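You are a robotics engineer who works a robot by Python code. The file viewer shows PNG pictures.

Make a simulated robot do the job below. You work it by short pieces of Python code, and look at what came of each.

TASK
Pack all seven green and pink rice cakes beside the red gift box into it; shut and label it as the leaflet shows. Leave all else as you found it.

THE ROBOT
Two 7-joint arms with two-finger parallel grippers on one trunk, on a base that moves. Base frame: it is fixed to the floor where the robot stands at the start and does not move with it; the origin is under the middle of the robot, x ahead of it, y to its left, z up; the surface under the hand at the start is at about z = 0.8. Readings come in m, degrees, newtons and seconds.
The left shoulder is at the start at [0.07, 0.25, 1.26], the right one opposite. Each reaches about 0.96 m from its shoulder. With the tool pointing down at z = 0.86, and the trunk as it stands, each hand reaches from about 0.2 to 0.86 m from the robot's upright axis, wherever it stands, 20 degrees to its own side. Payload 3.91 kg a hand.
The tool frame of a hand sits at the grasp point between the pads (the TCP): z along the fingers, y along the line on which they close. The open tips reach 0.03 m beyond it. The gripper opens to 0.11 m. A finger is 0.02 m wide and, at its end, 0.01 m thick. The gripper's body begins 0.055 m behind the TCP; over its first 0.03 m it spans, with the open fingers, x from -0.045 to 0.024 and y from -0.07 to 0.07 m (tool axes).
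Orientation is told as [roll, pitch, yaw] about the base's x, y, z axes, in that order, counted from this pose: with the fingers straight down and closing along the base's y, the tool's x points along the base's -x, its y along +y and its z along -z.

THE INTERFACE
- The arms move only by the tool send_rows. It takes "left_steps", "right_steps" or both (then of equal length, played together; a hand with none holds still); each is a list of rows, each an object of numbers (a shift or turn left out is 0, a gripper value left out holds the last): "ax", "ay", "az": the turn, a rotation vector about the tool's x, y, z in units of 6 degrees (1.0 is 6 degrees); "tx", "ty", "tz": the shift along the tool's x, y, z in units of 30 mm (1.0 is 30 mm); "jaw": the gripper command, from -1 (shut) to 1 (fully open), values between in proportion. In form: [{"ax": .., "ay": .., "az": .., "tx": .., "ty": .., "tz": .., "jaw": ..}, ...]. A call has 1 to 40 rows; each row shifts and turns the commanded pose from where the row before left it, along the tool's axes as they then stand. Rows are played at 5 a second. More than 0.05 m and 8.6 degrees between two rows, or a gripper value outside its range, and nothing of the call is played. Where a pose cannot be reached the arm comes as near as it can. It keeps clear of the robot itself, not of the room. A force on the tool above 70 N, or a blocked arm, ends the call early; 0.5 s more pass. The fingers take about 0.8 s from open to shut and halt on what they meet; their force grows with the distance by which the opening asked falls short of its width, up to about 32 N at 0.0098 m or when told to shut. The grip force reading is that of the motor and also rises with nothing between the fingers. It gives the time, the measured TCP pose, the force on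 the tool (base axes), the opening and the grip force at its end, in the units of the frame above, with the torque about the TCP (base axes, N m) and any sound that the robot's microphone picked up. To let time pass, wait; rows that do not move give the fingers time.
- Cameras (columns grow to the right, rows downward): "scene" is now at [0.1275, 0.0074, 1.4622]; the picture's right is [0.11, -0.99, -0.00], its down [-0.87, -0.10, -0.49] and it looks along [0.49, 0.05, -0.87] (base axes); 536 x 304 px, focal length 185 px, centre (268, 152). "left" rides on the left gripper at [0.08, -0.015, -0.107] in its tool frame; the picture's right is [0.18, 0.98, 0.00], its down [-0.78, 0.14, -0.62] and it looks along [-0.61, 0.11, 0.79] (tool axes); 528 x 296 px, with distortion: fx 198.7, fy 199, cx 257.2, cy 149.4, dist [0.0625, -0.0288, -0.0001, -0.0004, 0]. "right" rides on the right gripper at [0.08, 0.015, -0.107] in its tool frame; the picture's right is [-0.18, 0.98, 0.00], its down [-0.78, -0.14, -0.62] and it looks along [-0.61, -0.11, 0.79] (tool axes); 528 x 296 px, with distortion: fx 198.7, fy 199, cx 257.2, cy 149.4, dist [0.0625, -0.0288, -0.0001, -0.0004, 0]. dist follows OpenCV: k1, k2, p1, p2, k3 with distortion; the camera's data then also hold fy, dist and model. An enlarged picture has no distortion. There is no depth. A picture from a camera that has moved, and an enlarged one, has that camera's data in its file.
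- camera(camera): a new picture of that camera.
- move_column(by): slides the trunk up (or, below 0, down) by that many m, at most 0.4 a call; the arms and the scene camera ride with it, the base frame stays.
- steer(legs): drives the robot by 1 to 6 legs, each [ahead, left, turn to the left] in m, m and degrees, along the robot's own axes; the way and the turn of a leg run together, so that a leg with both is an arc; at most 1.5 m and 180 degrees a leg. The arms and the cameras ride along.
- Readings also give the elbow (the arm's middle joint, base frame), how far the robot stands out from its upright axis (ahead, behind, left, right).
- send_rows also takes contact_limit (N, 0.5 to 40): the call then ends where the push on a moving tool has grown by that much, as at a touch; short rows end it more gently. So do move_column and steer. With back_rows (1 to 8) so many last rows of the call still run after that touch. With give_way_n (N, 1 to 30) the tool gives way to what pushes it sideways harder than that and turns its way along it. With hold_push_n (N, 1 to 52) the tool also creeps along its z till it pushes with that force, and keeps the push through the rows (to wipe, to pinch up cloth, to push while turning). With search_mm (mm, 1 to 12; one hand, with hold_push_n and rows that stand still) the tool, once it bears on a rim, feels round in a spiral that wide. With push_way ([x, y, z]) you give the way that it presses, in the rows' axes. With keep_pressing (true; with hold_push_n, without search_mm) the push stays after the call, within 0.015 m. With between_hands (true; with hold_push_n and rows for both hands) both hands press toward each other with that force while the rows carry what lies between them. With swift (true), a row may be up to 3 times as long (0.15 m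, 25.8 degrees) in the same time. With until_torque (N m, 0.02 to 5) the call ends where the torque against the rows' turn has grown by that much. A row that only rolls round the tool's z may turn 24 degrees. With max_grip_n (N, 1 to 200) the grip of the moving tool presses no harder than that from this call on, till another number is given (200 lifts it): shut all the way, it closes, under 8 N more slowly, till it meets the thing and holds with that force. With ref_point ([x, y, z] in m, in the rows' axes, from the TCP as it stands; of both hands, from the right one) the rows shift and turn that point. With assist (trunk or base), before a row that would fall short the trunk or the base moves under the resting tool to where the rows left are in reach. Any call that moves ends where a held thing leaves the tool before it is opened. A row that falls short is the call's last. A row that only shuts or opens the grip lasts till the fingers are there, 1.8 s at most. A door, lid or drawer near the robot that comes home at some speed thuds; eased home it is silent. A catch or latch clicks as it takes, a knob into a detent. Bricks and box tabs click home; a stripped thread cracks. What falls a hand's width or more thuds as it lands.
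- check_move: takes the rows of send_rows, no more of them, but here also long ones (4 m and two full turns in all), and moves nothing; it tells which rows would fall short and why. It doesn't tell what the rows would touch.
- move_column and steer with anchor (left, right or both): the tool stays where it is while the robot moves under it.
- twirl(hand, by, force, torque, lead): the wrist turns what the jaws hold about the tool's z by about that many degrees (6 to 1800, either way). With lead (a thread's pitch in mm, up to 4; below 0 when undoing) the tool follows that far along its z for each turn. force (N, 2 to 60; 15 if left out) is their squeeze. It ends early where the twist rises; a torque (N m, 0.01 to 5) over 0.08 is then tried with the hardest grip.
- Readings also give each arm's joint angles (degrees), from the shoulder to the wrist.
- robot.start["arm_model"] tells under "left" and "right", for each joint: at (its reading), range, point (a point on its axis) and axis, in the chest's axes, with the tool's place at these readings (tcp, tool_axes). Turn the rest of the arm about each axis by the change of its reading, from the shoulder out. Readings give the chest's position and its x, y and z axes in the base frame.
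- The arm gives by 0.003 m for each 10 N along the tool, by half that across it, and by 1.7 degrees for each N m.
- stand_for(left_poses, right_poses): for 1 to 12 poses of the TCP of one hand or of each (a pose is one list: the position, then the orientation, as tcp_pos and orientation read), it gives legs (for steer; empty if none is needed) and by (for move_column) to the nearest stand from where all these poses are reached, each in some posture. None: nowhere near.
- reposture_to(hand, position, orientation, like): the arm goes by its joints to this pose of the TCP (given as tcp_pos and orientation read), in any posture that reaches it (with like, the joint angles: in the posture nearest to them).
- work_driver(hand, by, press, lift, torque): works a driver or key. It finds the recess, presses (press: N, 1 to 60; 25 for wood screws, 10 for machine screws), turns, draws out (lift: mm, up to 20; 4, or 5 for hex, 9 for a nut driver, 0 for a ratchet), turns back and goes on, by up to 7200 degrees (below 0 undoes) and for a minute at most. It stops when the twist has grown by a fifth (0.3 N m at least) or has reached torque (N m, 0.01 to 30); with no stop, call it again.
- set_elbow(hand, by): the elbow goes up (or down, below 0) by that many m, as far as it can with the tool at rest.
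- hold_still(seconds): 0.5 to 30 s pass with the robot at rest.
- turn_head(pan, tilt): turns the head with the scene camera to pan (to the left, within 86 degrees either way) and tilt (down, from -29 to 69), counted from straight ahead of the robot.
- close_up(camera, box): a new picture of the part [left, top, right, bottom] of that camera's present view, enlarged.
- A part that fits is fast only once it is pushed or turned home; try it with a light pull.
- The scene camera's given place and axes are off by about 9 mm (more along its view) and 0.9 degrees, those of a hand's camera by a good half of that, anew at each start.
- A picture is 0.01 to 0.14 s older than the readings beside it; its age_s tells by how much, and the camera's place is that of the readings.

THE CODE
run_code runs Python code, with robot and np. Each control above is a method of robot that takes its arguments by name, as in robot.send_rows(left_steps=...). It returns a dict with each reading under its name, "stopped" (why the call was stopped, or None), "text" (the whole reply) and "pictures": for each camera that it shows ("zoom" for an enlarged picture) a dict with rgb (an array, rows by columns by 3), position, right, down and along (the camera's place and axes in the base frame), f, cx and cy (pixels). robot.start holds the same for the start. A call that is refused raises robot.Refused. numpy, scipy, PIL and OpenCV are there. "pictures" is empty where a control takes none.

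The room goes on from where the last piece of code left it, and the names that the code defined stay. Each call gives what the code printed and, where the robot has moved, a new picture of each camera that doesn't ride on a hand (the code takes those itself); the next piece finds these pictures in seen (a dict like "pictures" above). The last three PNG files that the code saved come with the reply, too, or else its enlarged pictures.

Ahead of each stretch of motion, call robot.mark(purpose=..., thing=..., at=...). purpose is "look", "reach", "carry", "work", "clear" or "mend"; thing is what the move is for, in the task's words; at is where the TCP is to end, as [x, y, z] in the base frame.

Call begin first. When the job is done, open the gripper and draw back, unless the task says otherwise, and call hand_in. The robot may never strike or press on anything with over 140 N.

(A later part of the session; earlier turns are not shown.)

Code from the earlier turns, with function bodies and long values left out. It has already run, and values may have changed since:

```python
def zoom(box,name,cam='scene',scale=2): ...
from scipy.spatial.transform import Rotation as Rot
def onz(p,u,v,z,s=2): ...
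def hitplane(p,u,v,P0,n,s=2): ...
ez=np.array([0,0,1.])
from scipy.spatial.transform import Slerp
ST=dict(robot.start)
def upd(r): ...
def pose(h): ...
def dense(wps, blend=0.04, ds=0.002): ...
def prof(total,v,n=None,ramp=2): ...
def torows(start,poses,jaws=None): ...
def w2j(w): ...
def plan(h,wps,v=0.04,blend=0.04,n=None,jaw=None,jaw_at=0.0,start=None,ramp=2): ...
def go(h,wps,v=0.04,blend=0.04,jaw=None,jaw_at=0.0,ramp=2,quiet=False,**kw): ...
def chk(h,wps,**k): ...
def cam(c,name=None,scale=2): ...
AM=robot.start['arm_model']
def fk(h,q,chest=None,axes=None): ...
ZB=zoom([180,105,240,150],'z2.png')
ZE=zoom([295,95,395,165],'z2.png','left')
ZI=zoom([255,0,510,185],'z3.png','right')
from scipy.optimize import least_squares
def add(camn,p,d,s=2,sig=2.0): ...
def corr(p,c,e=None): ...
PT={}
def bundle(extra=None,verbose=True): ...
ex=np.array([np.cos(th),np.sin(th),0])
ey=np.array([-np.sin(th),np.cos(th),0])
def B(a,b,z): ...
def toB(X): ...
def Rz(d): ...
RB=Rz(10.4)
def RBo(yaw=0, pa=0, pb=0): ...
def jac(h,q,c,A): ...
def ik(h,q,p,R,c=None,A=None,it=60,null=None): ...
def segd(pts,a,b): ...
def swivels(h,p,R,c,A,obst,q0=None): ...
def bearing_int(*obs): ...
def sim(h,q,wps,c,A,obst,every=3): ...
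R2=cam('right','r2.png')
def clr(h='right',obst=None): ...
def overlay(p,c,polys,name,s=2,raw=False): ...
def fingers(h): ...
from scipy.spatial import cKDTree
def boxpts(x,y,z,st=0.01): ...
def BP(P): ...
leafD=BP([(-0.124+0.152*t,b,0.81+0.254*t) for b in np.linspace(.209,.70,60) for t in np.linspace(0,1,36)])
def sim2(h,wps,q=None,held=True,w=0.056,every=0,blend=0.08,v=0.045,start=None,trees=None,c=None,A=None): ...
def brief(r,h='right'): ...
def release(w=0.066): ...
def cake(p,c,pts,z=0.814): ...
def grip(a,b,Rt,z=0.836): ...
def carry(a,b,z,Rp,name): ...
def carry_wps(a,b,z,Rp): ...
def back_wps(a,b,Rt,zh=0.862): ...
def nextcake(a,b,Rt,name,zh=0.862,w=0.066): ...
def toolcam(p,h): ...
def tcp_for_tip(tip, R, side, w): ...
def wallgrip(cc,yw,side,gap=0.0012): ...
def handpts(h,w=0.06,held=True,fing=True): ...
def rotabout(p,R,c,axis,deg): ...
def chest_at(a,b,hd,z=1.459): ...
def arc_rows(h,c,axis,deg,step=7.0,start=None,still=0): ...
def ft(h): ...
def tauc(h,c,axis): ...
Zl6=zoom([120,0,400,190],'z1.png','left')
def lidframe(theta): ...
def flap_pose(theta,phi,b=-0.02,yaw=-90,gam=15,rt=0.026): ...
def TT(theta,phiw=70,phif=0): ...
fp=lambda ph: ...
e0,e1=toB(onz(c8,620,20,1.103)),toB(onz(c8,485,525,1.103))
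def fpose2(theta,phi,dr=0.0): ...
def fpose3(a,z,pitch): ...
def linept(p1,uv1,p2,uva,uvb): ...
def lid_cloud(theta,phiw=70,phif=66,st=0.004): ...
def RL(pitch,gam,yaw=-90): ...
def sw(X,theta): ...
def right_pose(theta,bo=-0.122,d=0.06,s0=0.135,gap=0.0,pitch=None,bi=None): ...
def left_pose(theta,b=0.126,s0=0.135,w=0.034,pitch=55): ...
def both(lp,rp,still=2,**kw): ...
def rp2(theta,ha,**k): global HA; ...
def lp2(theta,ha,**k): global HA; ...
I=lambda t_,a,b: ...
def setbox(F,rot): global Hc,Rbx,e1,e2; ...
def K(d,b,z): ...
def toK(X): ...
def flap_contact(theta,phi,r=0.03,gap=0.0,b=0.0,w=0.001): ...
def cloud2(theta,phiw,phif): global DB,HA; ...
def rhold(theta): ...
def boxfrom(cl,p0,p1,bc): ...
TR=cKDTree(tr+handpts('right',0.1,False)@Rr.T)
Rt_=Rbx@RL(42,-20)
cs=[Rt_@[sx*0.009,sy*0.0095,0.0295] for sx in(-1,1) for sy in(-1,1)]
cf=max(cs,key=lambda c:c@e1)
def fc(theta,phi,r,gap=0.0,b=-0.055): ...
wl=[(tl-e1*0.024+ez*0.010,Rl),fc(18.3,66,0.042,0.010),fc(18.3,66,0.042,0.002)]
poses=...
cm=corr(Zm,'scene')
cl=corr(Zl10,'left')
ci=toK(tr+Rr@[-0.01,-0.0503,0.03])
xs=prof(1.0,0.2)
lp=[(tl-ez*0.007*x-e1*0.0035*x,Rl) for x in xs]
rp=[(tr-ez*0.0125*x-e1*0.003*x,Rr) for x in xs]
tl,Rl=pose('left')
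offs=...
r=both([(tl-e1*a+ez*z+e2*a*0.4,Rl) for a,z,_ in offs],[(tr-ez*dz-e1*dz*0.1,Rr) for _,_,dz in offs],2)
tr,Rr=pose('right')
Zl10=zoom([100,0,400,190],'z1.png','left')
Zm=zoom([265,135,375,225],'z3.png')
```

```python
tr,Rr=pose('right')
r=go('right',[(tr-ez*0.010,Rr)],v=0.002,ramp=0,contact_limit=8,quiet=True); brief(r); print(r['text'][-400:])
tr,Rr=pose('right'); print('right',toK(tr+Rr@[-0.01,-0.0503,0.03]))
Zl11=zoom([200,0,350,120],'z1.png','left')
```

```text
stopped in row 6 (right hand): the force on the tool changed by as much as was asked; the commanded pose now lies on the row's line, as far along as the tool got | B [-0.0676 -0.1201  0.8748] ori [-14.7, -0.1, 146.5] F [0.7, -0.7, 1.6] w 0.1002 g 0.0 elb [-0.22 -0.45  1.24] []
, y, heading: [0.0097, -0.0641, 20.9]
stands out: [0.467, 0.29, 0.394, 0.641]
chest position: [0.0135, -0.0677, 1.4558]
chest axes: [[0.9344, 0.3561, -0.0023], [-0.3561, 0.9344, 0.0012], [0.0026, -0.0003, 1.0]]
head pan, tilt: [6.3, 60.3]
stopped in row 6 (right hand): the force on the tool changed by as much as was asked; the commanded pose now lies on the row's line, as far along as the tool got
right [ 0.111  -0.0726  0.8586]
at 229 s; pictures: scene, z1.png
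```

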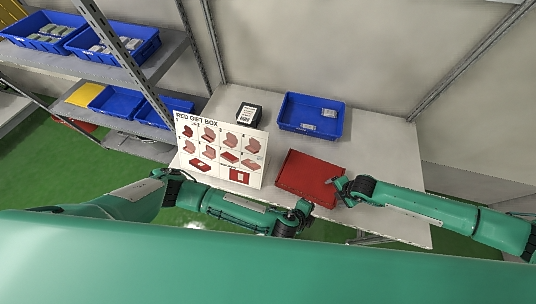

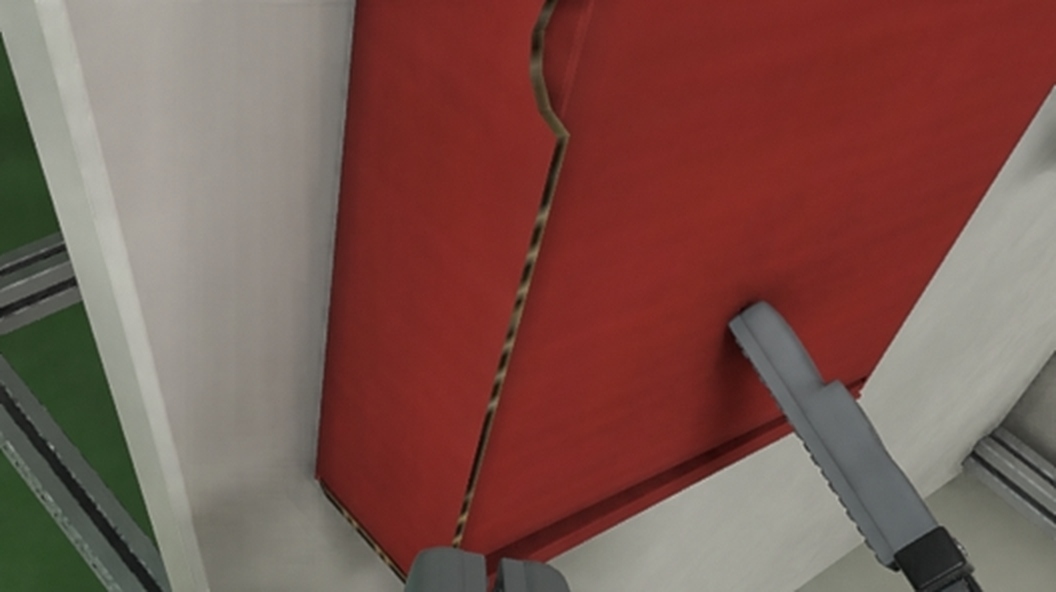

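```python
bundle(lambda P,E:[(P[n][2]-P['FLb'][2])/0.002 for n in('FRb','tabFR','dspBotR')],False)
for k in('labNR','labNL','labFR','labFL','dspBotR','stBR','lfTR','lfBR','FLb'): print(k,toB(PT[k]))
cE,cB_,cI,c6,c2=corr(ZE,'left'),corr(ZB,'scene'),corr(ZI,'right'),corr(Zl6,'left'),corr(R2,'right')
zl=np.mean([PT[k][2] for k in('labFR','labFL')])
print('label near',toB(onz(cE,467,102,zl)),toB(onz(cE,754,107,zl)),'bar',toB(onz(cE,399,181,zl-0.001)),toB(onz(cE,763,186,zl-0.001)),'top corner',toB(onz(cE,365,208,zl-0.001)),toB(onz(cE,780,215,zl-0.001)))
print('scene: label near',toB(onz(cB_,557,431,zl)),'bar',toB(onz(cB_,594,372,zl-0.001)))
rb=[onz(cI,823,128,0.806),onz(c6,919,78,0.806),onz(c2,604,57,0.806)]; print('rib base',[toB(x) for x in rb],'rib2',toB(onz(c2,790,140,0.806)))
rbm=np.mean(rb,0); print('rib edge',toB(hitplane(cI,1000,108,rbm,ey)),toB(hitplane(c6,1056,145,rbm,ey)))
Zp=zoom([225,95,285,135],'z1.png'); Zq_=zoom([325,160,400,215],'z2.png'); Zl12=zoom([250,60,528,240],'z3.png','left')
```

```text
scene [ -1.2975 -11.0666  11.8829] [0.0571 0.3795 0.8436]
left [-6.3248  0.6228  5.9182] [ 0.1711 -0.178   0.0939]
right [ 2.4387  0.9011 -8.9313] [-0.1114  0.4202  0.189 ]
labNR [0.1866 0.358  0.8733]
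labNL [0.1879 0.4343 0.8737]
labFR [0.2994 0.3554 0.876 ]
labFL [0.3027 0.4326 0.874 ]
dspBotR [0.2197 0.3364 0.8013]
stBR [0.0694 0.208  0.8021]
lfTR [0.0274 0.2095 1.0649]
lfBR [-0.1242  0.2093  0.8114]
FLb [-0.0933  0.1369  0.8013]
label near [0.186  0.3576 0.875 ] [0.1878 0.4341 0.875 ] bar [0.2099 0.345  0.874 ] [0.212  0.4453 0.874 ] top corner [0.2182 0.3374 0.874 ] [0.221  0.4531 0.874 ]
scene: label near [0.1853 0.3574 0.875 ] bar [0.2123 0.3453 0.874 ]
rib base [array([0.0554, 0.2874, 0.806 ]), array([0.0558, 0.2873, 0.806 ]), array([0.0576, 0.2881, 0.806 ])] rib2 [0.0561 0.5401 0.806 ]
rib edge [0.0269 0.2876 0.9121] [0.0304 0.2876 0.9006]
at 229 s; pictures: z1.png, z2.png, z3.png
```

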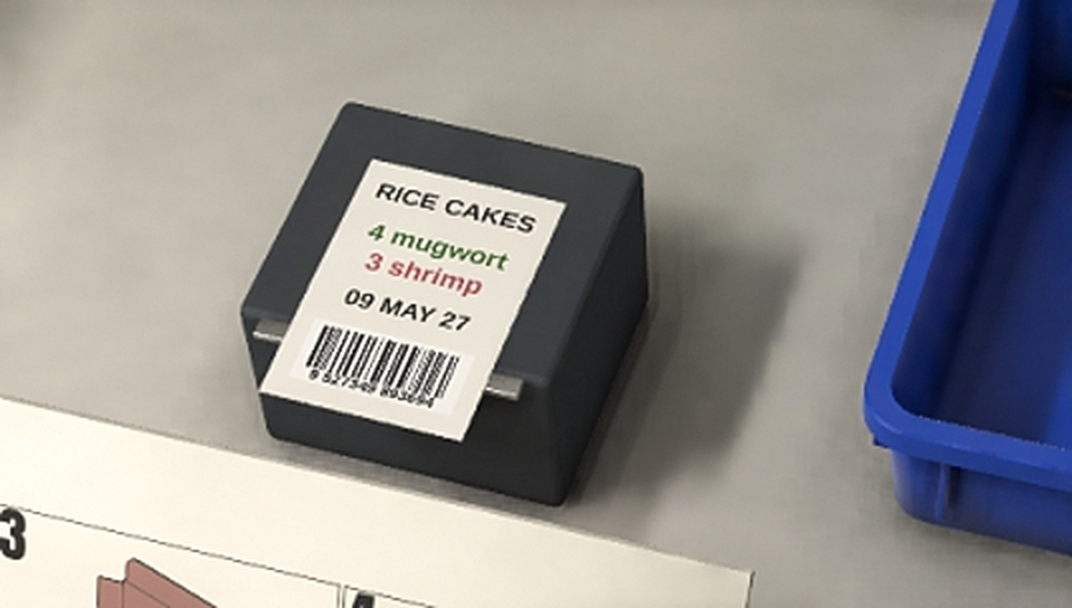

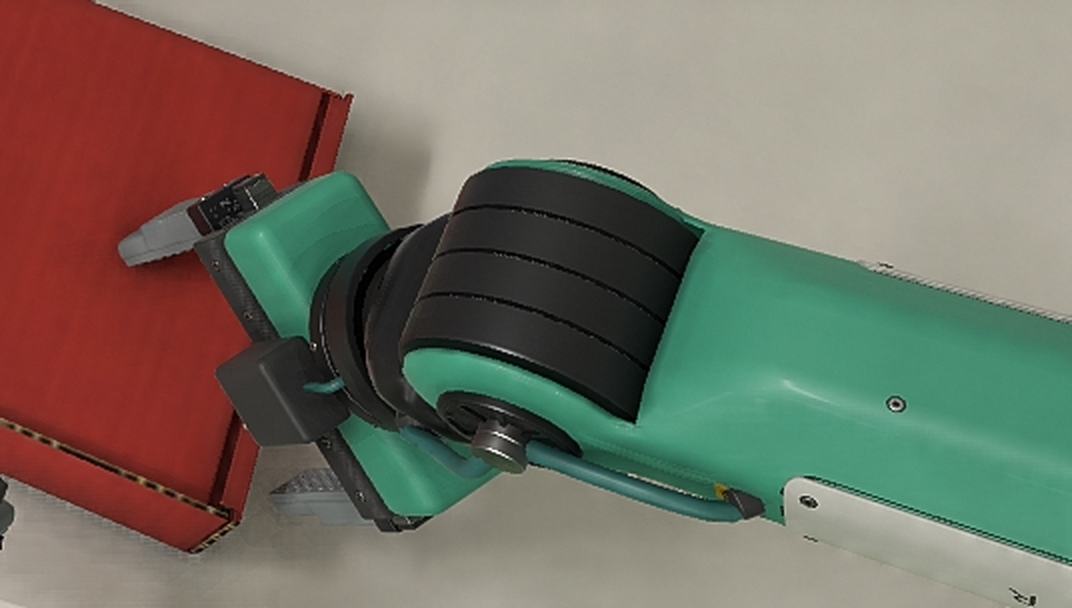

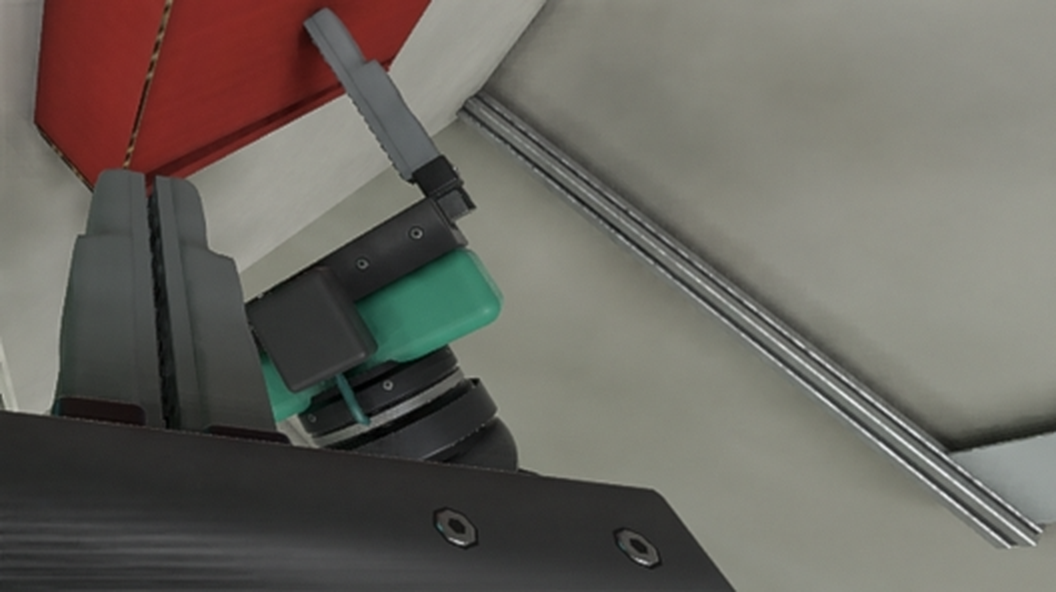

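```python
def solid(a,b,z,st=0.005): return BP(boxpts(a,b,z,st))
ribD=BP([(a,b,z) for b in(0.2875,0.54) for z in np.arange(0.806,1.02,0.005) for a in np.arange(-0.124+0.6*(z-0.81),0.0565-0.275*(z-0.806),0.005)])
leafAll=np.vstack([leafD,ribD,solid((-0.12,0.07),(0.208,0.62),(0.801,0.806),0.008)])
dispD=np.vstack([solid((0.219,0.32),(0.336,0.455),(0.801,0.874),0.004),solid((0.2105,0.219),(0.345,0.446),(0.870,0.874),0.002)])
def rrect(a0,a1,b0,b1,r,z):
    P=[]
    for (ca,cb,t0) in((a1-r,b1-r,0),(a0+r,b1-r,90),(a0+r,b0+r,180),(a1-r,b0+r,270)): P+=[(ca+r*np.cos(t),cb+r*np.sin(t)) for t in np.radians(np.linspace(t0,t0+90,6))]
    P=np.array(P+[P[0]]); s=np.r_[0,np.cumsum(np.linalg.norm(np.diff(P,axis=0),axis=1))]; u=np.arange(0,s[-1],0.005)
    return np.c_[np.interp(u,s,P[:,0]),np.interp(u,s,P[:,1]),np.full(len(u),z)]
binAll=BP(np.vstack([rrect(0.233,0.487,-0.117,0.231,0.018,z) for z in(0.873,0.866)]+[rrect(0.238,0.482,-0.112,0.226,0.018,z) for z in np.arange(0.801,0.866,0.008)]))
boxC=np.array([K(d,b,z) for d,b,z in boxpts((0,0.194),(-0.14,0.14),(0.802,0.862),0.004)])
tableD=solid((-0.172,0.5),(-0.53,0.69),(0.800,0.801),0.012)
TL=dict(leaf=cKDTree(leafAll),disp=cKDTree(dispD),bin=cKDTree(binAll),box=cKDTree(boxC),table=cKDTree(tableD))
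def Rlevel(psi,pitch,side):
    z=RB@np.array([np.cos(np.radians(psi))*np.cos(np.radians(pitch)),np.sin(np.radians(psi))*np.cos(np.radians(pitch)),-np.sin(np.radians(pitch))])
    x=RB@np.array([np.cos(np.radians(psi+90*side)),np.sin(np.radians(psi+90*side)),0]); return np.array([x,np.cross(z,x),z]).T
labC=B(0.2442,0.395,0.8745); Rlab=RB@Rz(-1.1)
def grasp(psi,pitch,side,m=0.008):
    R=Rlevel(psi,pitch,side); tip=labC+Rlab@[-0.0575+0.021-0.01*np.sin(np.radians(psi)),m,0]; return tip-0.03*R[:,2],R
def clear_of(h,p,R,w,trees): 
    H=p+handpts(h,w,False)@R.T; return {k:round(float(T.query(H)[0].min()),3) for k,T in trees.items()}
def place_pose(g,tau,roll=0):
    # label in the plane of the pads
    p,R=g; zl_=R[:,1]*np.sign(R[2,1]); xl=Rlab[:,0]-zl_*(Rlab[:,0]@zl_); xl/=np.linalg.norm(xl); Rl_=np.array([xl,np.cross(zl_,xl),zl_]).T
    tip=p+0.03*R[:,2]; far=tip+Rl_@(Rlab.T@(labC+Rlab@[0.0575,0,0]-tip))
    Rn=np.array([e1,e2,ez]).T@Rot.from_euler('y',tau,degrees=True).as_matrix(); Q=Rn@Rl_.T
    return K(0.0965-0.0575,-0.0205,0.862)+Q@(p-far),Q@R
def armclear(h,q,c,A,pts):
    t,R,P,_=fk(h,q,c,A); return round(min(segd(pts,P[3],P[5])-0.05,segd(pts,P[1],P[3])-0.065),3)
c0=np.array(ST['chest position']); A0=np.array(ST['chest axes']).T
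for psi,side in((50,-1),(55,-1),(60,-1),(60,1),(65,1),(70,1),(75,1)):
    g=grasp(psi,6,side); print(psi,side,clear_of('right',*g,0.025,TL),'wrist',toB(g[0]-0.19*g[1][:,2]).round(3),'place',[(t_,clear_of('right',*place_pose(g,t_),0.012,dict(b=TL['box']))['b']) for t_ in(15,20,25,30,35)])
```

```text
50 -1 {'leaf': 0.009, 'disp': 0.009, 'bin': 0.044, 'box': 0.052, 'table': 0.027} wrist [0.06  0.236 0.897] place [(15, 0.001), (20, 0.001), (25, 0.007), (30, 0.02), (35, 0.032)]
55 -1 {'leaf': 0.016, 'disp': 0.009, 'bin': 0.034, 'box': 0.044, 'table': 0.027} wrist [0.074 0.225 0.897] place [(15, 0.001), (20, 0.002), (25, 0.004), (30, 0.016), (35, 0.028)]
60 -1 {'leaf': 0.014, 'disp': 0.009, 'bin': 0.023, 'box': 0.038, 'table': 0.027} wrist [0.09  0.214 0.897] place [(15, 0.001), (20, 0.001), (25, 0.002), (30, 0.013), (35, 0.025)]
60 1 {'leaf': 0.006, 'disp': 0.009, 'bin': 0.053, 'box': 0.037, 'table': 0.027} wrist [0.09  0.214 0.897] place [(15, 0.001), (20, 0.001), (25, 0.001), (30, 0.006), (35, 0.017)]
65 1 {'leaf': 0.012, 'disp': 0.009, 'bin': 0.04, 'box': 0.033, 'table': 0.027} wrist [0.106 0.206 0.897] place [(15, 0.001), (20, 0.001), (25, 0.002), (30, 0.003), (35, 0.012)]
70 1 {'leaf': 0.016, 'disp': 0.009, 'bin': 0.027, 'box': 0.034, 'table': 0.027} wrist [0.124 0.198 0.897] place [(15, 0.001), (20, 0.001), (25, 0.002), (30, 0.002), (35, 0.008)]
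75 1 {'leaf': 0.029, 'disp': 0.008, 'bin': 0.013, 'box': 0.034, 'table': 0.027} wrist [0.142 0.193 0.897] place [(15, 0.001), (20, 0.001), (25, 0.001), (30, 0.002), (35, 0.003)]
at 229 s; pictures: none, as the robot has not moved
```

```python
g=grasp(56,6,-1); pg,Rg_=g
tr,Rr=pose('right'); pl_=place_pose(g,28)
armobs=np.vstack([leafD[::3],boxC[::9]])
def sim3(h,wps,q,start,c,A,w,trees,every=0,blend=0.04,v=0.04,skip=0):
    rows,poses=plan(h,wps,v,blend,start=start); HP=handpts(h,w,False); best={k:(9,None) for k in list(trees)+['arm']}; qs=[]; em=0
    for i,(p,Q) in enumerate(poses):
        q,e,ea,P=ik(h,q,p,Q,c,A); qs.append(q); em=max(em,e+ea/300)
        if i>=skip:
          for k,T in trees.items():
            d=T.query(p+HP@Q.T)[0].min()
            if d<best[k][0]: best[k]=(round(float(d),3),toB(p).round(2).tolist())
        d=min(segd(armobs,P[3],P[5])-0.05,segd(armobs,P[1],P[3])-0.065)
        if d<best['arm'][0]: best['arm']=(round(float(d),3),toB(p).round(2).tolist())
        if every and (i%every==0 or i==len(poses)-1): print('    ',toB(p).round(2),q.round(0),'e%.3f'%e,'elb',toB(P[3]).round(2))
    qs=np.array(qs); print('  ',len(rows),'rows err %.3f'%em,'min',qs.min(0).round(0),'max',qs.max(0).round(0),'\n    ',best); return q
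p_up=tr+ez*0.075+ey*0.02
pre=pg-Rg_[:,2]*0.045
def slerpR(Ra,Rb,x): return Slerp([0,1],Rot.from_matrix([Ra,Rb]))(x).as_matrix()
wR=[(B(0.07,0.10,0.985),slerpR(Rr,Rg_,0.62)),(B(0.125,0.22,0.935),slerpR(Rr,Rg_,0.9)),(pre-Rg_[:,2]*0.02+ez*0.012,Rg_),(pre,Rg_)]
for dz in(0.17,0.22,0.27):
    q=np.array(ST['right_joint angles'])
    for s in np.linspace(0,1,6): q,_,_,_=ik('right',q,tr+(p_up-tr)*s,Rr,c0,A0)
    for s in np.linspace(0,1,12): c=c0-ez*dz*s; q,_,_,P=ik('right',q,p_up,Rr,c,A0)
    print(dz,q.round(0),toB(P[3]).round(2))
    q=sim3('right',wR+[g],q,(p_up,Rr),c,A0,0.025,TL,every=5)
    wP=[(pg+ez*0.02-ex*0.008,Rg_),(B(0.12,0.2,0.97),Rg_),(pl_[0]+ez*0.06,pl_[1]),pl_]
    q=sim3('right',wP,q,g,c,A0,0.002,TL,every=6,skip=2)
```

```text
0.17 [  49.   64.  -73.  134. -125.   74.  123.] [-0.19 -0.49  1.16]
     [-0.06 -0.09  0.95] [  49.   63.  -73.  133. -126.   73.  124.] e0.000 elb [-0.19 -0.49  1.16]
     [0.04 0.05 0.98] [  46.   48.  -69.  121. -145.   51.  125.] e0.000 elb [-0.15 -0.41  1.1 ]
     [0.12 0.21 0.94] [  33.   21.  -56.   92. -163.   19.  112.] e0.000 elb [-0.17 -0.26  0.97]
     [0.18 0.37 0.88] [  41.   -5.  -58.   47. -163.   -6.  105.] e0.000 elb [-0.15 -0.07  0.99]
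     [0.18 0.38 0.88] [  43.   -7.  -59.   42. -162.   -9.  106.] e0.000 elb [-0.14 -0.06  1.  ]
   17 rows err 0.000 min [  32.   -7.  -73.   42. -164.   -9.  103.] max [  49.   63.  -54.  133. -126.   73.  126.] 
     {'leaf': (0.002, [0.16, 0.35, 0.88]), 'disp': (0.009, [0.18, 0.38, 0.88]), 'bin': (0.032, [0.18, 0.38, 0.88]), 'box': (0.012, [0.16, 0.35, 0.88]), 'table': (0.027, [0.18, 0.38, 0.88]), 'arm': (0.004, [0.16, 0.35, 0.88])}
     [0.18 0.38 0.89] [  42.   -6.  -57.   47. -163.   -6.  105.] e0.000 elb [-0.14 -0.06  1.  ]
     [0.11 0.19 0.97] [  28.   23.  -51.   96. -160.   14.  107.] e0.000 elb [-0.19 -0.28  0.96]
     [-0.03  0.01  0.98] [  -4.   44.  -30.  128. -156.   20.  121.] e0.000 elb [-0.35 -0.44  0.99]
     [-0.06 -0.03  0.92] [ -15.   48.  -28.  125. -156.   10.  122.] e0.000 elb [-0.4  -0.47  1.02]
   17 rows err 0.000 min [ -15.   -6.  -57.   47. -163.   -6.  104.] max [  42.   49.  -25.  131. -155.   21.  124.] 
     {'leaf': (0.016, [0.16, 0.33, 0.92]), 'disp': (0.04, [0.16, 0.33, 0.92]), 'bin': (0.047, [0.16, 0.33, 0.92]), 'box': (0.011, [-0.06, -0.03, 0.92]), 'table': (0.067, [0.16, 0.33, 0.92]), 'arm': (0.023, [0.18, 0.38, 0.89])}
0.22 [  53.   65.  -70.  137. -118.   79.  124.] [-0.19 -0.49  1.13]
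     [-0.06 -0.09  0.95] [  53.   64.  -70.  136. -119.   78.  124.] e0.000 elb [-0.18 -0.49  1.13]
     [0.04 0.05 0.98] [  50.   49.  -67.  125. -139.   56.  125.] e0.000 elb [-0.13 -0.42  1.07]
     [0.12 0.21 0.94] [  38.   24.  -59.   97. -164.   25.  119.] e0.000 elb [-0.14 -0.27  0.95]
     [0.18 0.37 0.88] [  41.   -3.  -56.   57. -162.    2.  104.] e0.000 elb [-0.14 -0.09  0.94]
     [0.18 0.38 0.88] [  43.   -4.  -57.   53. -162.    0.  105.] e0.000 elb [-0.14 -0.08  0.95]
   17 rows err 0.000 min [  35.   -4.  -70.   53. -164.    0.  104.] max [  53.   64.  -53.  136. -119.   78.  126.] 
     {'leaf': (0.002, [0.16, 0.35, 0.88]), 'disp': (0.009, [0.18, 0.38, 0.88]), 'bin': (0.032, [0.18, 0.38, 0.88]), 'box': (0.012, [0.16, 0.35, 0.88]), 'table': (0.027, [0.18, 0.38, 0.88]), 'arm': (-0.005, [0.16, 0.35, 0.88])}
     [0.18 0.38 0.89] [  42.   -4.  -55.   56. -162.    3.  104.] e0.000 elb [-0.14 -0.08  0.95]
     [0.11 0.19 0.97] [  31.   23.  -49.  101. -159.   20.  108.] e0.000 elb [-0.18 -0.28  0.92]
     [-0.03  0.01  0.98] [  -1.   46.  -29.  134. -155.   27.  124.] e0.000 elb [-0.34 -0.44  0.95]
     [-0.06 -0.03  0.92] [ -15.   50.  -24.  132. -156.   16.  126.] e0.000 elb [-0.4  -0.48  0.98]
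   17 rows err 0.000 min [ -15.   -4.  -55.   56. -163.    3.  104.] max [  42.   51.  -22.  137. -154.   28.  128.] 
     {'leaf': (0.016, [0.16, 0.33, 0.92]), 'disp': (0.04, [0.16, 0.33, 0.92]), 'bin': (0.047, [0.16, 0.33, 0.92]), 'box': (0.011, [-0.06, -0.03, 0.92]), 'table': (0.067, [0.16, 0.33, 0.92]), 'arm': (0.009, [0.18, 0.38, 0.89])}
0.27 [  59.   66.  -66.  139. -110.   84.  124.] [-0.18 -0.5   1.1 ]
     [-0.06 -0.09  0.95] [  59.   65.  -66.  138. -111.   82.  124.] e0.000 elb [-0.18 -0.49  1.1 ]
     [0.04 0.05 0.98] [  55.   49.  -64.  127. -133.   60.  125.] e0.000 elb [-0.12 -0.41  1.04]
     [0.12 0.21 0.94] [  44.   26.  -62.  101. -164.   29.  126.] e0.000 elb [-0.11 -0.28  0.93]
     [0.18 0.37 0.88] [  42.   -1.  -54.   64. -163.    9.  106.] e0.000 elb [-0.13 -0.1   0.9 ]
     [0.18 0.38 0.88] [  44.   -3.  -55.   61. -162.    7.  106.] e0.000 elb [-0.13 -0.09  0.91]
   17 rows err 0.000 min [  37.   -3.  -66.   61. -164.    7.  106.] max [  59.   65.  -52.  138. -111.   82.  126.] 
     {'leaf': (0.002, [0.16, 0.35, 0.88]), 'disp': (0.009, [0.18, 0.38, 0.88]), 'bin': (0.032, [0.18, 0.38, 0.88]), 'box': (0.012, [0.16, 0.35, 0.88]), 'table': (0.027, [0.18, 0.38, 0.88]), 'arm': (-0.033, [0.16, 0.35, 0.88])}
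     [0.18 0.38 0.89] [  43.   -2.  -54.   63. -163.   10.  106.] e0.000 elb [-0.13 -0.09  0.9 ]
     [0.11 0.19 0.97] [  34.   24.  -49.  105. -157.   26.  110.] e0.000 elb [-0.16 -0.28  0.89]
     [-0.03  0.01  0.98] [   5.   47.  -28.  138. -153.   34.  129.] e0.000 elb [-0.31 -0.45  0.91]
     [-0.06 -0.03  0.92] [ -13.   53.  -22.  138. -156.   22.  131.] e0.000 elb [-0.38 -0.49  0.94]
   17 rows err 0.000 min [ -13.   -2.  -54.   63. -163.   10.  106.] max [  43.   54.  -19.  142. -152.   35.  133.] 
     {'leaf': (0.016, [0.16, 0.33, 0.92]), 'disp': (0.04, [0.16, 0.33, 0.92]), 'bin': (0.047, [0.16, 0.33, 0.92]), 'box': (0.011, [-0.06, -0.03, 0.92]), 'table': (0.067, [0.16, 0.33, 0.92]), 'arm': (-0.027, [0.17, 0.36, 0.9])}
at 229 s; pictures: none, as the robot has not moved
```

```python
def ik_swivel(h,p,R,c,A,sw_deg,q0):
    w=p-0.19*R[:,2]; s=c+A@np.array(AM[h]['point'][1]); d=np.linalg.norm(w-s)
    if d>0.765: return None
    u=(w-s)/d; x=(0.4**2-0.37**2+d*d)/(2*d); rr=np.sqrt(max(0.16-x*x,0)); up=ez-u*(u@ez); up/=np.linalg.norm(up); side=np.cross(u,up)*(1 if h=='right' else -1)
    e=s+u*x+rr*(up*np.cos(np.radians(sw_deg))+side*np.sin(np.radians(sw_deg))); lo,hi=np.array(AM[h]['range']).T
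    def res(q):
        t,Q,P,_=fk(h,q,c,A); return np.r_[t-p,0.3*Rot.from_matrix(R@Q.T).as_rotvec(),0.2*(P[3]-e)]
    o=least_squares(res,np.clip(q0,lo+1,hi-1),bounds=(lo,hi),max_nfev=60)
    return o.x if np.linalg.norm(o.fun[:6])<0.002 else None
leafO=leafD[::2]; boxO=boxC[::5]
for (a0,b0,hd,zs) in[(-0.515,0.065,10.4,1.29),(-0.515,0.065,10.4,1.24),(-0.42,0.08,20,1.456),(-0.40,0.10,28,1.456),(-0.42,0.06,25,1.456),(-0.43,0.05,22,1.38),(-0.40,0.05,30,1.456)]:
    c,A=chest_at(a0,b0,hd,zs); print((a0,b0,hd,zs),toB(c+A@np.array(AM['right']['point'][1])).round(2))
    for sw_ in(50,80):
        q=ik_swivel('right',*g,c,A,sw_,[50,30,-90,60,-60,-35,40])
        if q is None: print('   ',sw_,None); continue
        print('   ',sw_,q.round(0),'leaf',armclear('right',q,c,A,leafO),'box',armclear('right',q,c,A,boxO),'elb',toB(fk('right',q,c,A)[2][3]).round(2))
```

```text
(-0.515, 0.065, 10.4, 1.29) [-0.4  -0.17  1.29]
    50 [  71.  -12. -141.   43.  -54.  -39.   82.] leaf 0.028 box 0.043 elb [-0.06 -0.01  1.15]
    80 [  63.   -5. -114.   43.  -74.  -29.   73.] leaf 0.039 box 0.034 elb [-0.07 -0.05  1.1 ]
(-0.515, 0.065, 10.4, 1.24) [-0.4  -0.17  1.24]
    50 [  78.   -9. -139.   53.  -48.  -39.   75.] leaf 0.035 box 0.042 elb [-0.04 -0.02  1.15]
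    80 [  68.   -1. -112.   53.  -62.  -28.   61.] leaf 0.048 box 0.03 elb [-0.04 -0.07  1.08]
(-0.42, 0.08, 20, 1.456) [-0.27 -0.13  1.46]
    50 [  53.   -8. -147.   35.  -51.  -53.   79.] leaf 0.021 box 0.05 elb [-0.    0.03  1.21]
    80 [  47.   -2. -118.   35.  -76.  -45.   74.] leaf 0.033 box 0.046 elb [-0.01 -0.    1.18]
(-0.4, 0.1, 28, 1.456) [-0.22 -0.09  1.46]
    50 [  57.    4. -143.   54.  -47.  -63.   70.] leaf 0.032 box 0.051 elb [0.08 0.05 1.23]
    80 [  47.   13. -115.   54.  -69.  -52.   62.] leaf 0.049 box 0.046 elb [ 0.06 -0.02  1.18]
(-0.42, 0.06, 25, 1.456) [-0.25 -0.14  1.46]
    50 [  54.   -4. -145.   38.  -48.  -55.   77.] leaf 0.025 box 0.05 elb [0.02 0.03 1.21]
    80 [  47.    2. -116.   38.  -72.  -46.   70.] leaf 0.037 box 0.046 elb [ 0.01 -0.01  1.18]
(-0.43, 0.05, 22, 1.38) [-0.27 -0.15  1.38]
    50 [  65.   -4. -144.   54.  -42.  -55.   69.] leaf 0.038 box 0.049 elb [0.05 0.01 1.2 ]
    80 [  55.    5. -117.   54.  -62.  -44.   58.] leaf 0.053 box 0.041 elb [ 0.04 -0.05  1.15]
(-0.4, 0.05, 30, 1.456) [-0.21 -0.13  1.46]
    50 [  56.    0. -144.   47.  -43.  -61.   71.] leaf 0.032 box 0.051 elb [0.06 0.04 1.22]
    80 [  47.    7. -116.   47.  -66.  -51.   63.] leaf 0.047 box 0.046 elb [ 0.05 -0.02  1.18]
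at 229 s; pictures: none, as the robot has not moved
```

```python
tr,Rr=pose('right'); p_up=tr+ez*0.10+ex*0.02
q=np.array(ST['right_joint angles'])
for s in np.linspace(0,1,6): q,_,_,_=ik('right',q,tr+(p_up-tr)*s,Rr,c0,A0)
q_up=q; print('up',q_up.round(0))
RV=Rlevel(60,12,-1); pV=B(0.06,0.07,0.99)
for sw_ in(60,80):
    qV=ik_swivel('right',pV,RV,c0,A0,sw_,[55,50,-110,100,-30,-45,30]); print(sw_,qV.round(0))
    for s in np.linspace(0,1,9):
        qq=q_up+(qV-q_up)*s; t,R,P,_=fk('right',qq,c0,A0); print('    ',toB(t).round(2),'z',(R[:,2]@np.array([ex,ey,ez]).T).round(2),clear_of('right',t,R,0.06,dict(leaf=TL['leaf'],box=TL['box'])),'elb',toB(P[3]).round(2))
    q=qV
    for s in np.linspace(0,1,12): c=c0-ez*0.21*s; q,_,_,P=ik('right',q,pV,RV,c,A0)
    print('  low',q.round(0))
    wR=[(B(0.125,0.235,0.925),Rlevel(63,9,-1)),(pre,Rg_)]
    q=sim3('right',wR+[g],q,(pV,RV),c,A0,0.025,TL,every=3)
    wP=[(pg+ez*0.02-ex*0.008,Rg_),(B(0.125,0.22,0.96),Rlevel(60,8,-1)),(pl_[0]+ez*0.06,pl_[1]),pl_]
    q=sim3('right',wP,q,g,c,A0,0.002,TL,every=4,skip=2)
```

```text
up [  39.   60.  -80.  117. -136.   58.  119.]
60 [  67.   35. -129.   91.  -79.  -43.   64.]
     [-0.05 -0.12  0.97] z [ 0.17  0.18 -0.97] {'leaf': 0.278, 'box': 0.074} elb [-0.2  -0.48  1.29]
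     [-0.06 -0.07  0.96] z [ 0.1   0.38 -0.92] {'leaf': 0.23, 'box': 0.056} elb [-0.19 -0.46  1.28]
     [-0.07 -0.02  0.96] z [ 0.05  0.55 -0.83] {'leaf': 0.182, 'box': 0.048} elb [-0.17 -0.44  1.28]
     [-0.07  0.02  0.96] z [ 0.04  0.69 -0.73] {'leaf': 0.144, 'box': 0.047} elb [-0.15 -0.43  1.28]
     [-0.06  0.05  0.96] z [ 0.07  0.79 -0.61] {'leaf': 0.116, 'box': 0.05} elb [-0.13 -0.41  1.28]
     [-0.04  0.07  0.97] z [ 0.13  0.85 -0.51] {'leaf': 0.097, 'box': 0.054} elb [-0.11 -0.39  1.28]
     [-0.01  0.08  0.97] z [ 0.23  0.88 -0.4 ] {'leaf': 0.09, 'box': 0.061} elb [-0.09 -0.37  1.29]
     [0.02 0.08 0.98] z [ 0.36  0.88 -0.31] {'leaf': 0.096, 'box': 0.069} elb [-0.08 -0.35  1.3 ]
     [0.06 0.07 0.99] z [ 0.49  0.85 -0.21] {'leaf': 0.116, 'box': 0.083} elb [-0.06 -0.33  1.31]
  low [  91.   46. -129.  117.  -54.  -33.   46.]
     [0.06 0.08 0.99] [  90.   44. -128.  116.  -54.  -33.   46.] e0.000 elb [-0.06 -0.38  1.24]
     [0.1  0.17 0.95] [  84.   30. -123.  101.  -55.  -33.   51.] e0.000 elb [-0.02 -0.29  1.2 ]
     [0.14 0.28 0.91] [  76.   15. -119.   80.  -56.  -33.   55.] e0.000 elb [-0.02 -0.19  1.14]
     [0.18 0.37 0.88] [  70.   -1. -117.   55.  -59.  -31.   62.] e0.000 elb [-0.04 -0.08  1.1 ]
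     [0.18 0.38 0.88] [  69.   -3. -117.   51.  -62.  -29.   65.] e0.000 elb [-0.05 -0.07  1.1 ]
   11 rows err 0.000 min [  69.   -3. -128.   51.  -62.  -34.   46.] max [  90.   44. -117.  116.  -54.  -29.   65.] 
     {'leaf': (0.003, [0.16, 0.35, 0.88]), 'disp': (0.009, [0.18, 0.38, 0.88]), 'bin': (0.032, [0.18, 0.38, 0.88]), 'box': (0.011, [0.15, 0.31, 0.89]), 'table': (0.027, [0.18, 0.38, 0.88]), 'arm': (0.011, [0.15, 0.31, 0.89])}
     [0.18 0.38 0.89] [  70.   -2. -116.   54.  -58.  -30.   61.] e0.000 elb [-0.04 -0.07  1.1 ]
     [0.14 0.26 0.94] [  79.   18. -118.   86.  -50.  -34.   50.] e0.000 elb [-0.01 -0.21  1.17]
     [0.06 0.13 0.97] [  83.   37. -123.  112.  -46.  -40.   46.] e0.000 elb [-0.04 -0.34  1.2 ]
     [-0.03  0.01  0.97] [  82.   58. -129.  132.  -49.  -42.   48.] e0.000 elb [-0.12 -0.46  1.2 ]
     [-0.06 -0.03  0.92] [  73.   63. -131.  130.  -62.  -43.   56.] e0.000 elb [-0.16 -0.48  1.18]
   17 rows err 0.000 min [  70.   -2. -131.   54.  -62.  -43.   46.] max [  83.   66. -116.  136.  -45.  -30.   61.] 
     {'leaf': (0.018, [0.16, 0.33, 0.92]), 'disp': (0.039, [0.16, 0.33, 0.92]), 'bin': (0.045, [0.16, 0.33, 0.92]), 'box': (0.011, [-0.06, -0.03, 0.92]), 'table': (0.067, [0.16, 0.33, 0.92]), 'arm': (0.04, [0.16, 0.33, 0.92])}
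80 [  52.   41. -105.   91.  -90.  -28.   61.]
     [-0.05 -0.12  0.97] z [ 0.17  0.18 -0.97] {'leaf': 0.278, 'box': 0.074} elb [-0.2  -0.48  1.29]
     [-0.05 -0.08  0.96] z [ 0.13  0.35 -0.93] {'leaf': 0.243, 'box': 0.059} elb [-0.19 -0.47  1.28]
     [-0.05 -0.04  0.96] z [ 0.1   0.51 -0.86] {'leaf': 0.202, 'box': 0.05} elb [-0.18 -0.45  1.28]
     [-0.04 -0.01  0.96] z [ 0.1   0.64 -0.76] {'leaf': 0.168, 'box': 0.048} elb [-0.17 -0.44  1.27]
     [-0.03  0.02  0.96] z [ 0.13  0.74 -0.66] {'leaf': 0.14, 'box': 0.05} elb [-0.16 -0.43  1.27]
     [-0.02  0.04  0.97] z [ 0.19  0.82 -0.54] {'leaf': 0.121, 'box': 0.056} elb [-0.15 -0.41  1.26]
     [0.01 0.06 0.98] z [ 0.28  0.86 -0.43] {'leaf': 0.109, 'box': 0.063} elb [-0.14 -0.4   1.26]
     [0.03 0.07 0.98] z [ 0.38  0.87 -0.32] {'leaf': 0.108, 'box': 0.072} elb [-0.13 -0.39  1.26]
     [0.06 0.07 0.99] z [ 0.49  0.85 -0.21] {'leaf': 0.116, 'box': 0.083} elb [-0.12 -0.37  1.26]
  low [  75.   52. -109.  117.  -45.  -23.   28.]
     [0.06 0.08 0.99] [  75.   50. -108.  116.  -45.  -23.   28.] e0.000 elb [-0.09 -0.41  1.17]
     [0.1  0.17 0.95] [  69.   36. -104.  101.  -49.  -22.   32.] e0.000 elb [-0.05 -0.33  1.12]
     [0.14 0.28 0.91] [ 63.  19. -98.  80. -57. -21.  37.] e0.000 elb [-0.05 -0.22  1.07]
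     [0.18 0.37 0.88] [ 58.   2. -93.  55. -71. -19.  49.] e0.000 elb [-0.07 -0.1   1.04]
     [0.18 0.38 0.88] [ 59.  -1. -93.  51. -76. -19.  54.] e0.000 elb [-0.07 -0.09  1.04]
   11 rows err 0.000 min [  58.   -1. -108.   51.  -76.  -23.   28.] max [ 75.  50. -93. 116. -45. -19.  54.] 
     {'leaf': (0.003, [0.16, 0.35, 0.88]), 'disp': (0.009, [0.18, 0.38, 0.88]), 'bin': (0.032, [0.18, 0.38, 0.88]), 'box': (0.011, [0.15, 0.31, 0.89]), 'table': (0.027, [0.18, 0.38, 0.88]), 'arm': (0.011, [0.15, 0.31, 0.89])}
     [0.18 0.38 0.89] [ 59.   1. -92.  54. -69. -18.  47.] e0.000 elb [-0.07 -0.1   1.04]
     [0.14 0.26 0.94] [ 66.  22. -98.  86. -46. -22.  29.] e0.000 elb [-0.04 -0.24  1.09]
     [0.06 0.13 0.97] [  67.   42. -102.  112.  -39.  -30.   27.] e0.000 elb [-0.08 -0.37  1.12]
     [-0.03  0.01  0.97] [  60.   63. -103.  132.  -41.  -33.   33.] e0.000 elb [-0.17 -0.48  1.15]
     [-0.06 -0.03  0.92] [  49.   68. -102.  130.  -59.  -33.   47.] e0.000 elb [-0.21 -0.51  1.13]
   17 rows err 0.000 min [  49.    1. -103.   54.  -69.  -33.   27.] max [ 68.  71. -92. 136. -38. -18.  47.] 
     {'leaf': (0.018, [0.16, 0.33, 0.92]), 'disp': (0.039, [0.16, 0.33, 0.92]), 'bin': (0.045, [0.16, 0.33, 0.92]), 'box': (0.011, [-0.06, -0.03, 0.92]), 'table': (0.067, [0.16, 0.33, 0.92]), 'arm': (0.031, [0.18, 0.38, 0.89])}
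at 229 s; pictures: none, as the robot has not moved
```

```python
p=cam('scene','s_now.png')
z=zoom([215,85,385,235],'z_now.png','scene')
print({k:(v if not hasattr(v,'shape') or v.size<20 else v.shape) for k,v in ST.items() if k not in ('pictures','text')})
```

```text
{'stopped': "stopped in row 6 (right hand): the force on the tool changed by as much as was asked; the commanded pose now lies on the row's line, as far along as the tool got", 'time_s': 228.8, 'left_tcp_pos': [0.3486, -0.0779, 0.9361], 'left_orientation': [43.8, -14.4, -101.4], 'left_ft_force': [0.6, -0.6, 0.3], 'left_torque': [0.02, -0.01, 0.0], 'left_opening': 0.001, 'left_grasp_force': 0.2, 'left_joint angles': [34.1, 14.1, -104.4, 105.1, -12.7, -61.2, -0.3], 'left_elbow': [0.1604, 0.3417, 1.1283], 'right_tcp_pos': [0.4831, -0.1658, 0.8748], 'right_orientation': [-14.7, -0.1, 146.5], 'right_ft_force': [0.7, -0.7, 1.6], 'right_torque': [0.08, -0.07, -0.04], 'right_opening': 0.1002, 'right_grasp_force': 0.0, 'right_joint angles': [31.3, 54.4, -82.8, 106.0, -145.9, 49.4, 120.9], 'right_elbow': [0.3958, -0.5192, 1.2432], 'trunk travel left (down, up)': [-0.891, 0.049], 'robot x, y, heading': [0.0097, -0.0641, 20.9], 'stands out': [0.467, 0.29, 0.394, 0.641], 'chest position': [0.0135, -0.0677, 1.4558], 'chest axes': [[0.9344, 0.3561, -0.0023], [-0.3561, 0.9344, 0.0012], [0.0026, -0.0003, 1.0]], 'head pan, tilt': [6.3, 60.3], 'arm_model': {'left': {'at': [47.64, 28.34, -46.34, 105.79, 56.63, -115.35, 55.18], 'range': [[-66.0, 170.0], [-23.0, 147.0], [-147.0, 147.0], [2.0, 144.0], [-164.0, 164.0], [-115.0, 115.0], [-172.0, 172.0]], 'point': [[0.0655, 0.1749, 0.0005], [0.0655, 0.2505, 0.0005], [0.1438, 0.3074, -0.0704], [0.3408, 0.4275, -0.2303], [0.418, 0.3454, -0.189], [0.5472, 0.1588, -0.0804], [0.5475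, 0.1587, -0.1354]], 'axis': [[0.0, -1.0, 0.0004], [0.6712, 0.0003, 0.7413], [-0.6525, -0.4744, 0.5909], [-0.2427, -0.6079, -0.756], [-0.5133, 0.7417, -0.4317], [-0.821, -0.571, -0.0049], [-0.0062, 0.0004, 1.0]], 'slides': [False, False, False, False, False, False, False], 'tcp': [0.5484, 0.1587, -0.2704], 'tool_axes': [[-1.0, 0.0001, -0.0062], [0.0001, 1.0, -0.0004], [0.0062, -0.0004, -1.0]]}, 'right': {'at': [51.12, 48.95, -57.22, 126.06, -109.48, 105.12, -112.76], 'range': [[-66.0, 170.0], [-23.0, 147.0], [-147.0, 147.0], [2.0, 144.0], [-164.0, 164.0], [-115.0, 115.0], [-172.0, 172.0]], 'point': [[0.0655, -0.1739, 0.0006], [0.0655, -0.2495, 0.0007], [0.127, -0.34, -0.0485], [0.2872, -0.5402, -0.1628], [0.3493, -0.4405, -0.1381], [0.4429, -0.2164, -0.072], [0.4432, -0.2165, -0.127]], 'axis': [[0.0, -1.0, 0.0004], [-0.6249, -0.0003, -0.7807], [0.5127, -0.7543, -0.4101], [0.2067, -0.3552, 0.9117], [0.3719, 0.8904, 0.2626], [-0.9221, 0.3869, -0.0061], [0.0063, -0.0007, -1.0]], 'slides': [False, False, False, False, False, False, False], 'tcp': [0.4441, -0.2166, -0.262], 'tool_axes': [[-1.0, 0.0001, -0.0063], [0.0001, 1.0, -0.0007], [0.0063, -0.0007, -1.0]]}}, "right joints allow a turn about the tool's z of": [110.0, -340.0], 'left_mean force': [-0.25, 0.27, -0.13], 'right_mean force': [0.67, 0.73, 4.05], 'stopped in row 8 (right hand)': 'the held thing left the tool; the commanded pose is now the measured one', 'stopped in row 3 (right hand)': "the force on the tool changed by as much as was asked; the commanded pose now lies on the row's line, as far along as the tool got", 'stopped in row 4 (right hand)': "the force on the tool changed by as much as was asked; the commanded pose now lies on the row's line, as far along as the tool got", 'right hand out of reach, approached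 as far as the arm can': 'row 9 (row 9: joint 4 at its end (1 is at the shoulder); short by 0.003 m and 1.0 degrees)', 'stopped in row 9 (right hand)': "the force on the tool changed by as much as was asked; the commanded pose now lies on the row's line, as far along as the tool got", 'stopped in row 5 (right hand)': "the force on the tool changed by as much as was asked; the commanded pose now lies on the row's line, as far along as the tool got", "left joints allow a turn about the tool's z of": [220.0, -190.0], 'left hand out of reach, approached as far as the arm can': "row 4 (row 4: the arm would meet the robot's body; short by 0.006 m and 0.0 degrees)", 'stopped in row 6 (right hand)': "the force on the tool changed by as much as was asked; the commanded pose now lies on the row's line, as far along as the tool got"}
at 229 s; pictures: s_now.png, z_now.png
```

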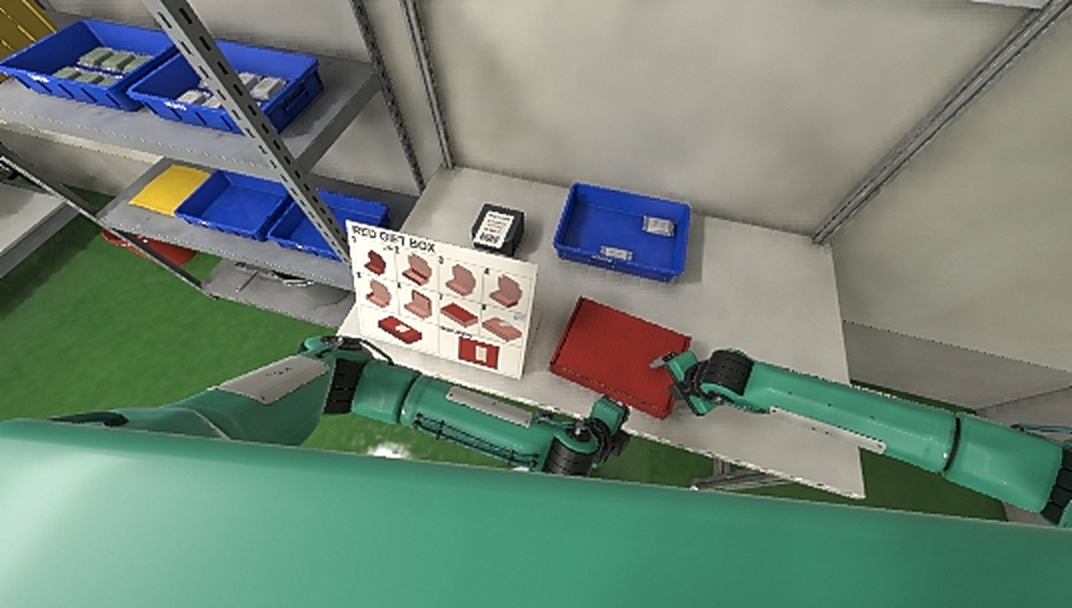

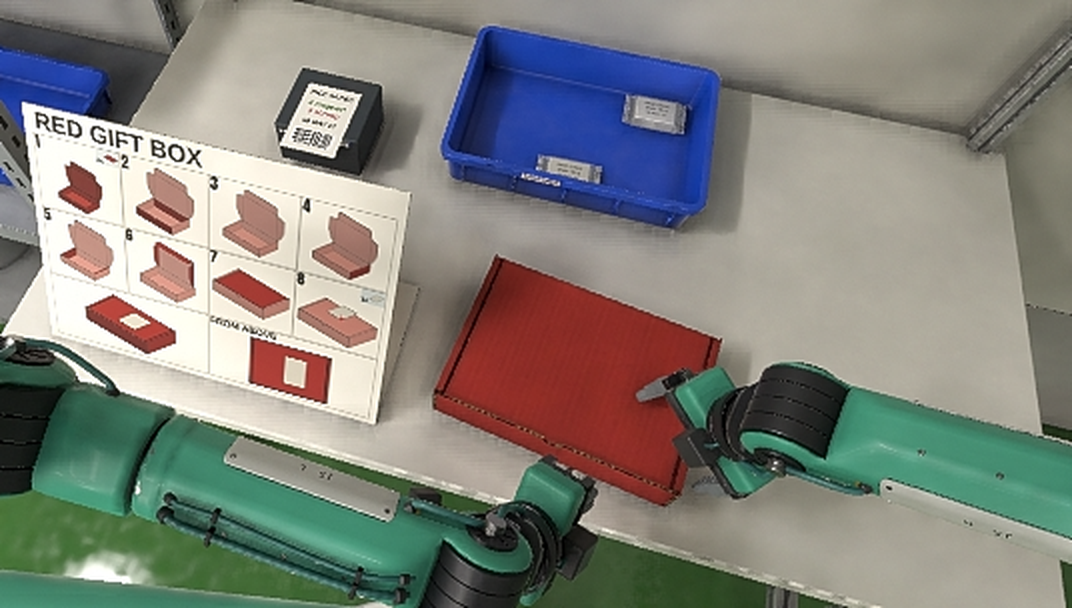

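```python
z=zoom([218,100,286,142+50],'z_leaf.png','scene')
z=zoom([250,92,284,116],'z_disp.png','scene')
print(labC,toB(labC),Rlab, TL.keys())
```

```text
[0.6968 0.3971 0.8745] [0.2442 0.395  0.8745] [[ 0.9869 -0.1616  0.    ]
 [ 0.1616  0.9869  0.    ]
 [ 0.      0.      1.    ]] dict_keys(['leaf', 'disp', 'bin', 'box', 'table'])
at 229 s; pictures: z_leaf.png, z_disp.png
```

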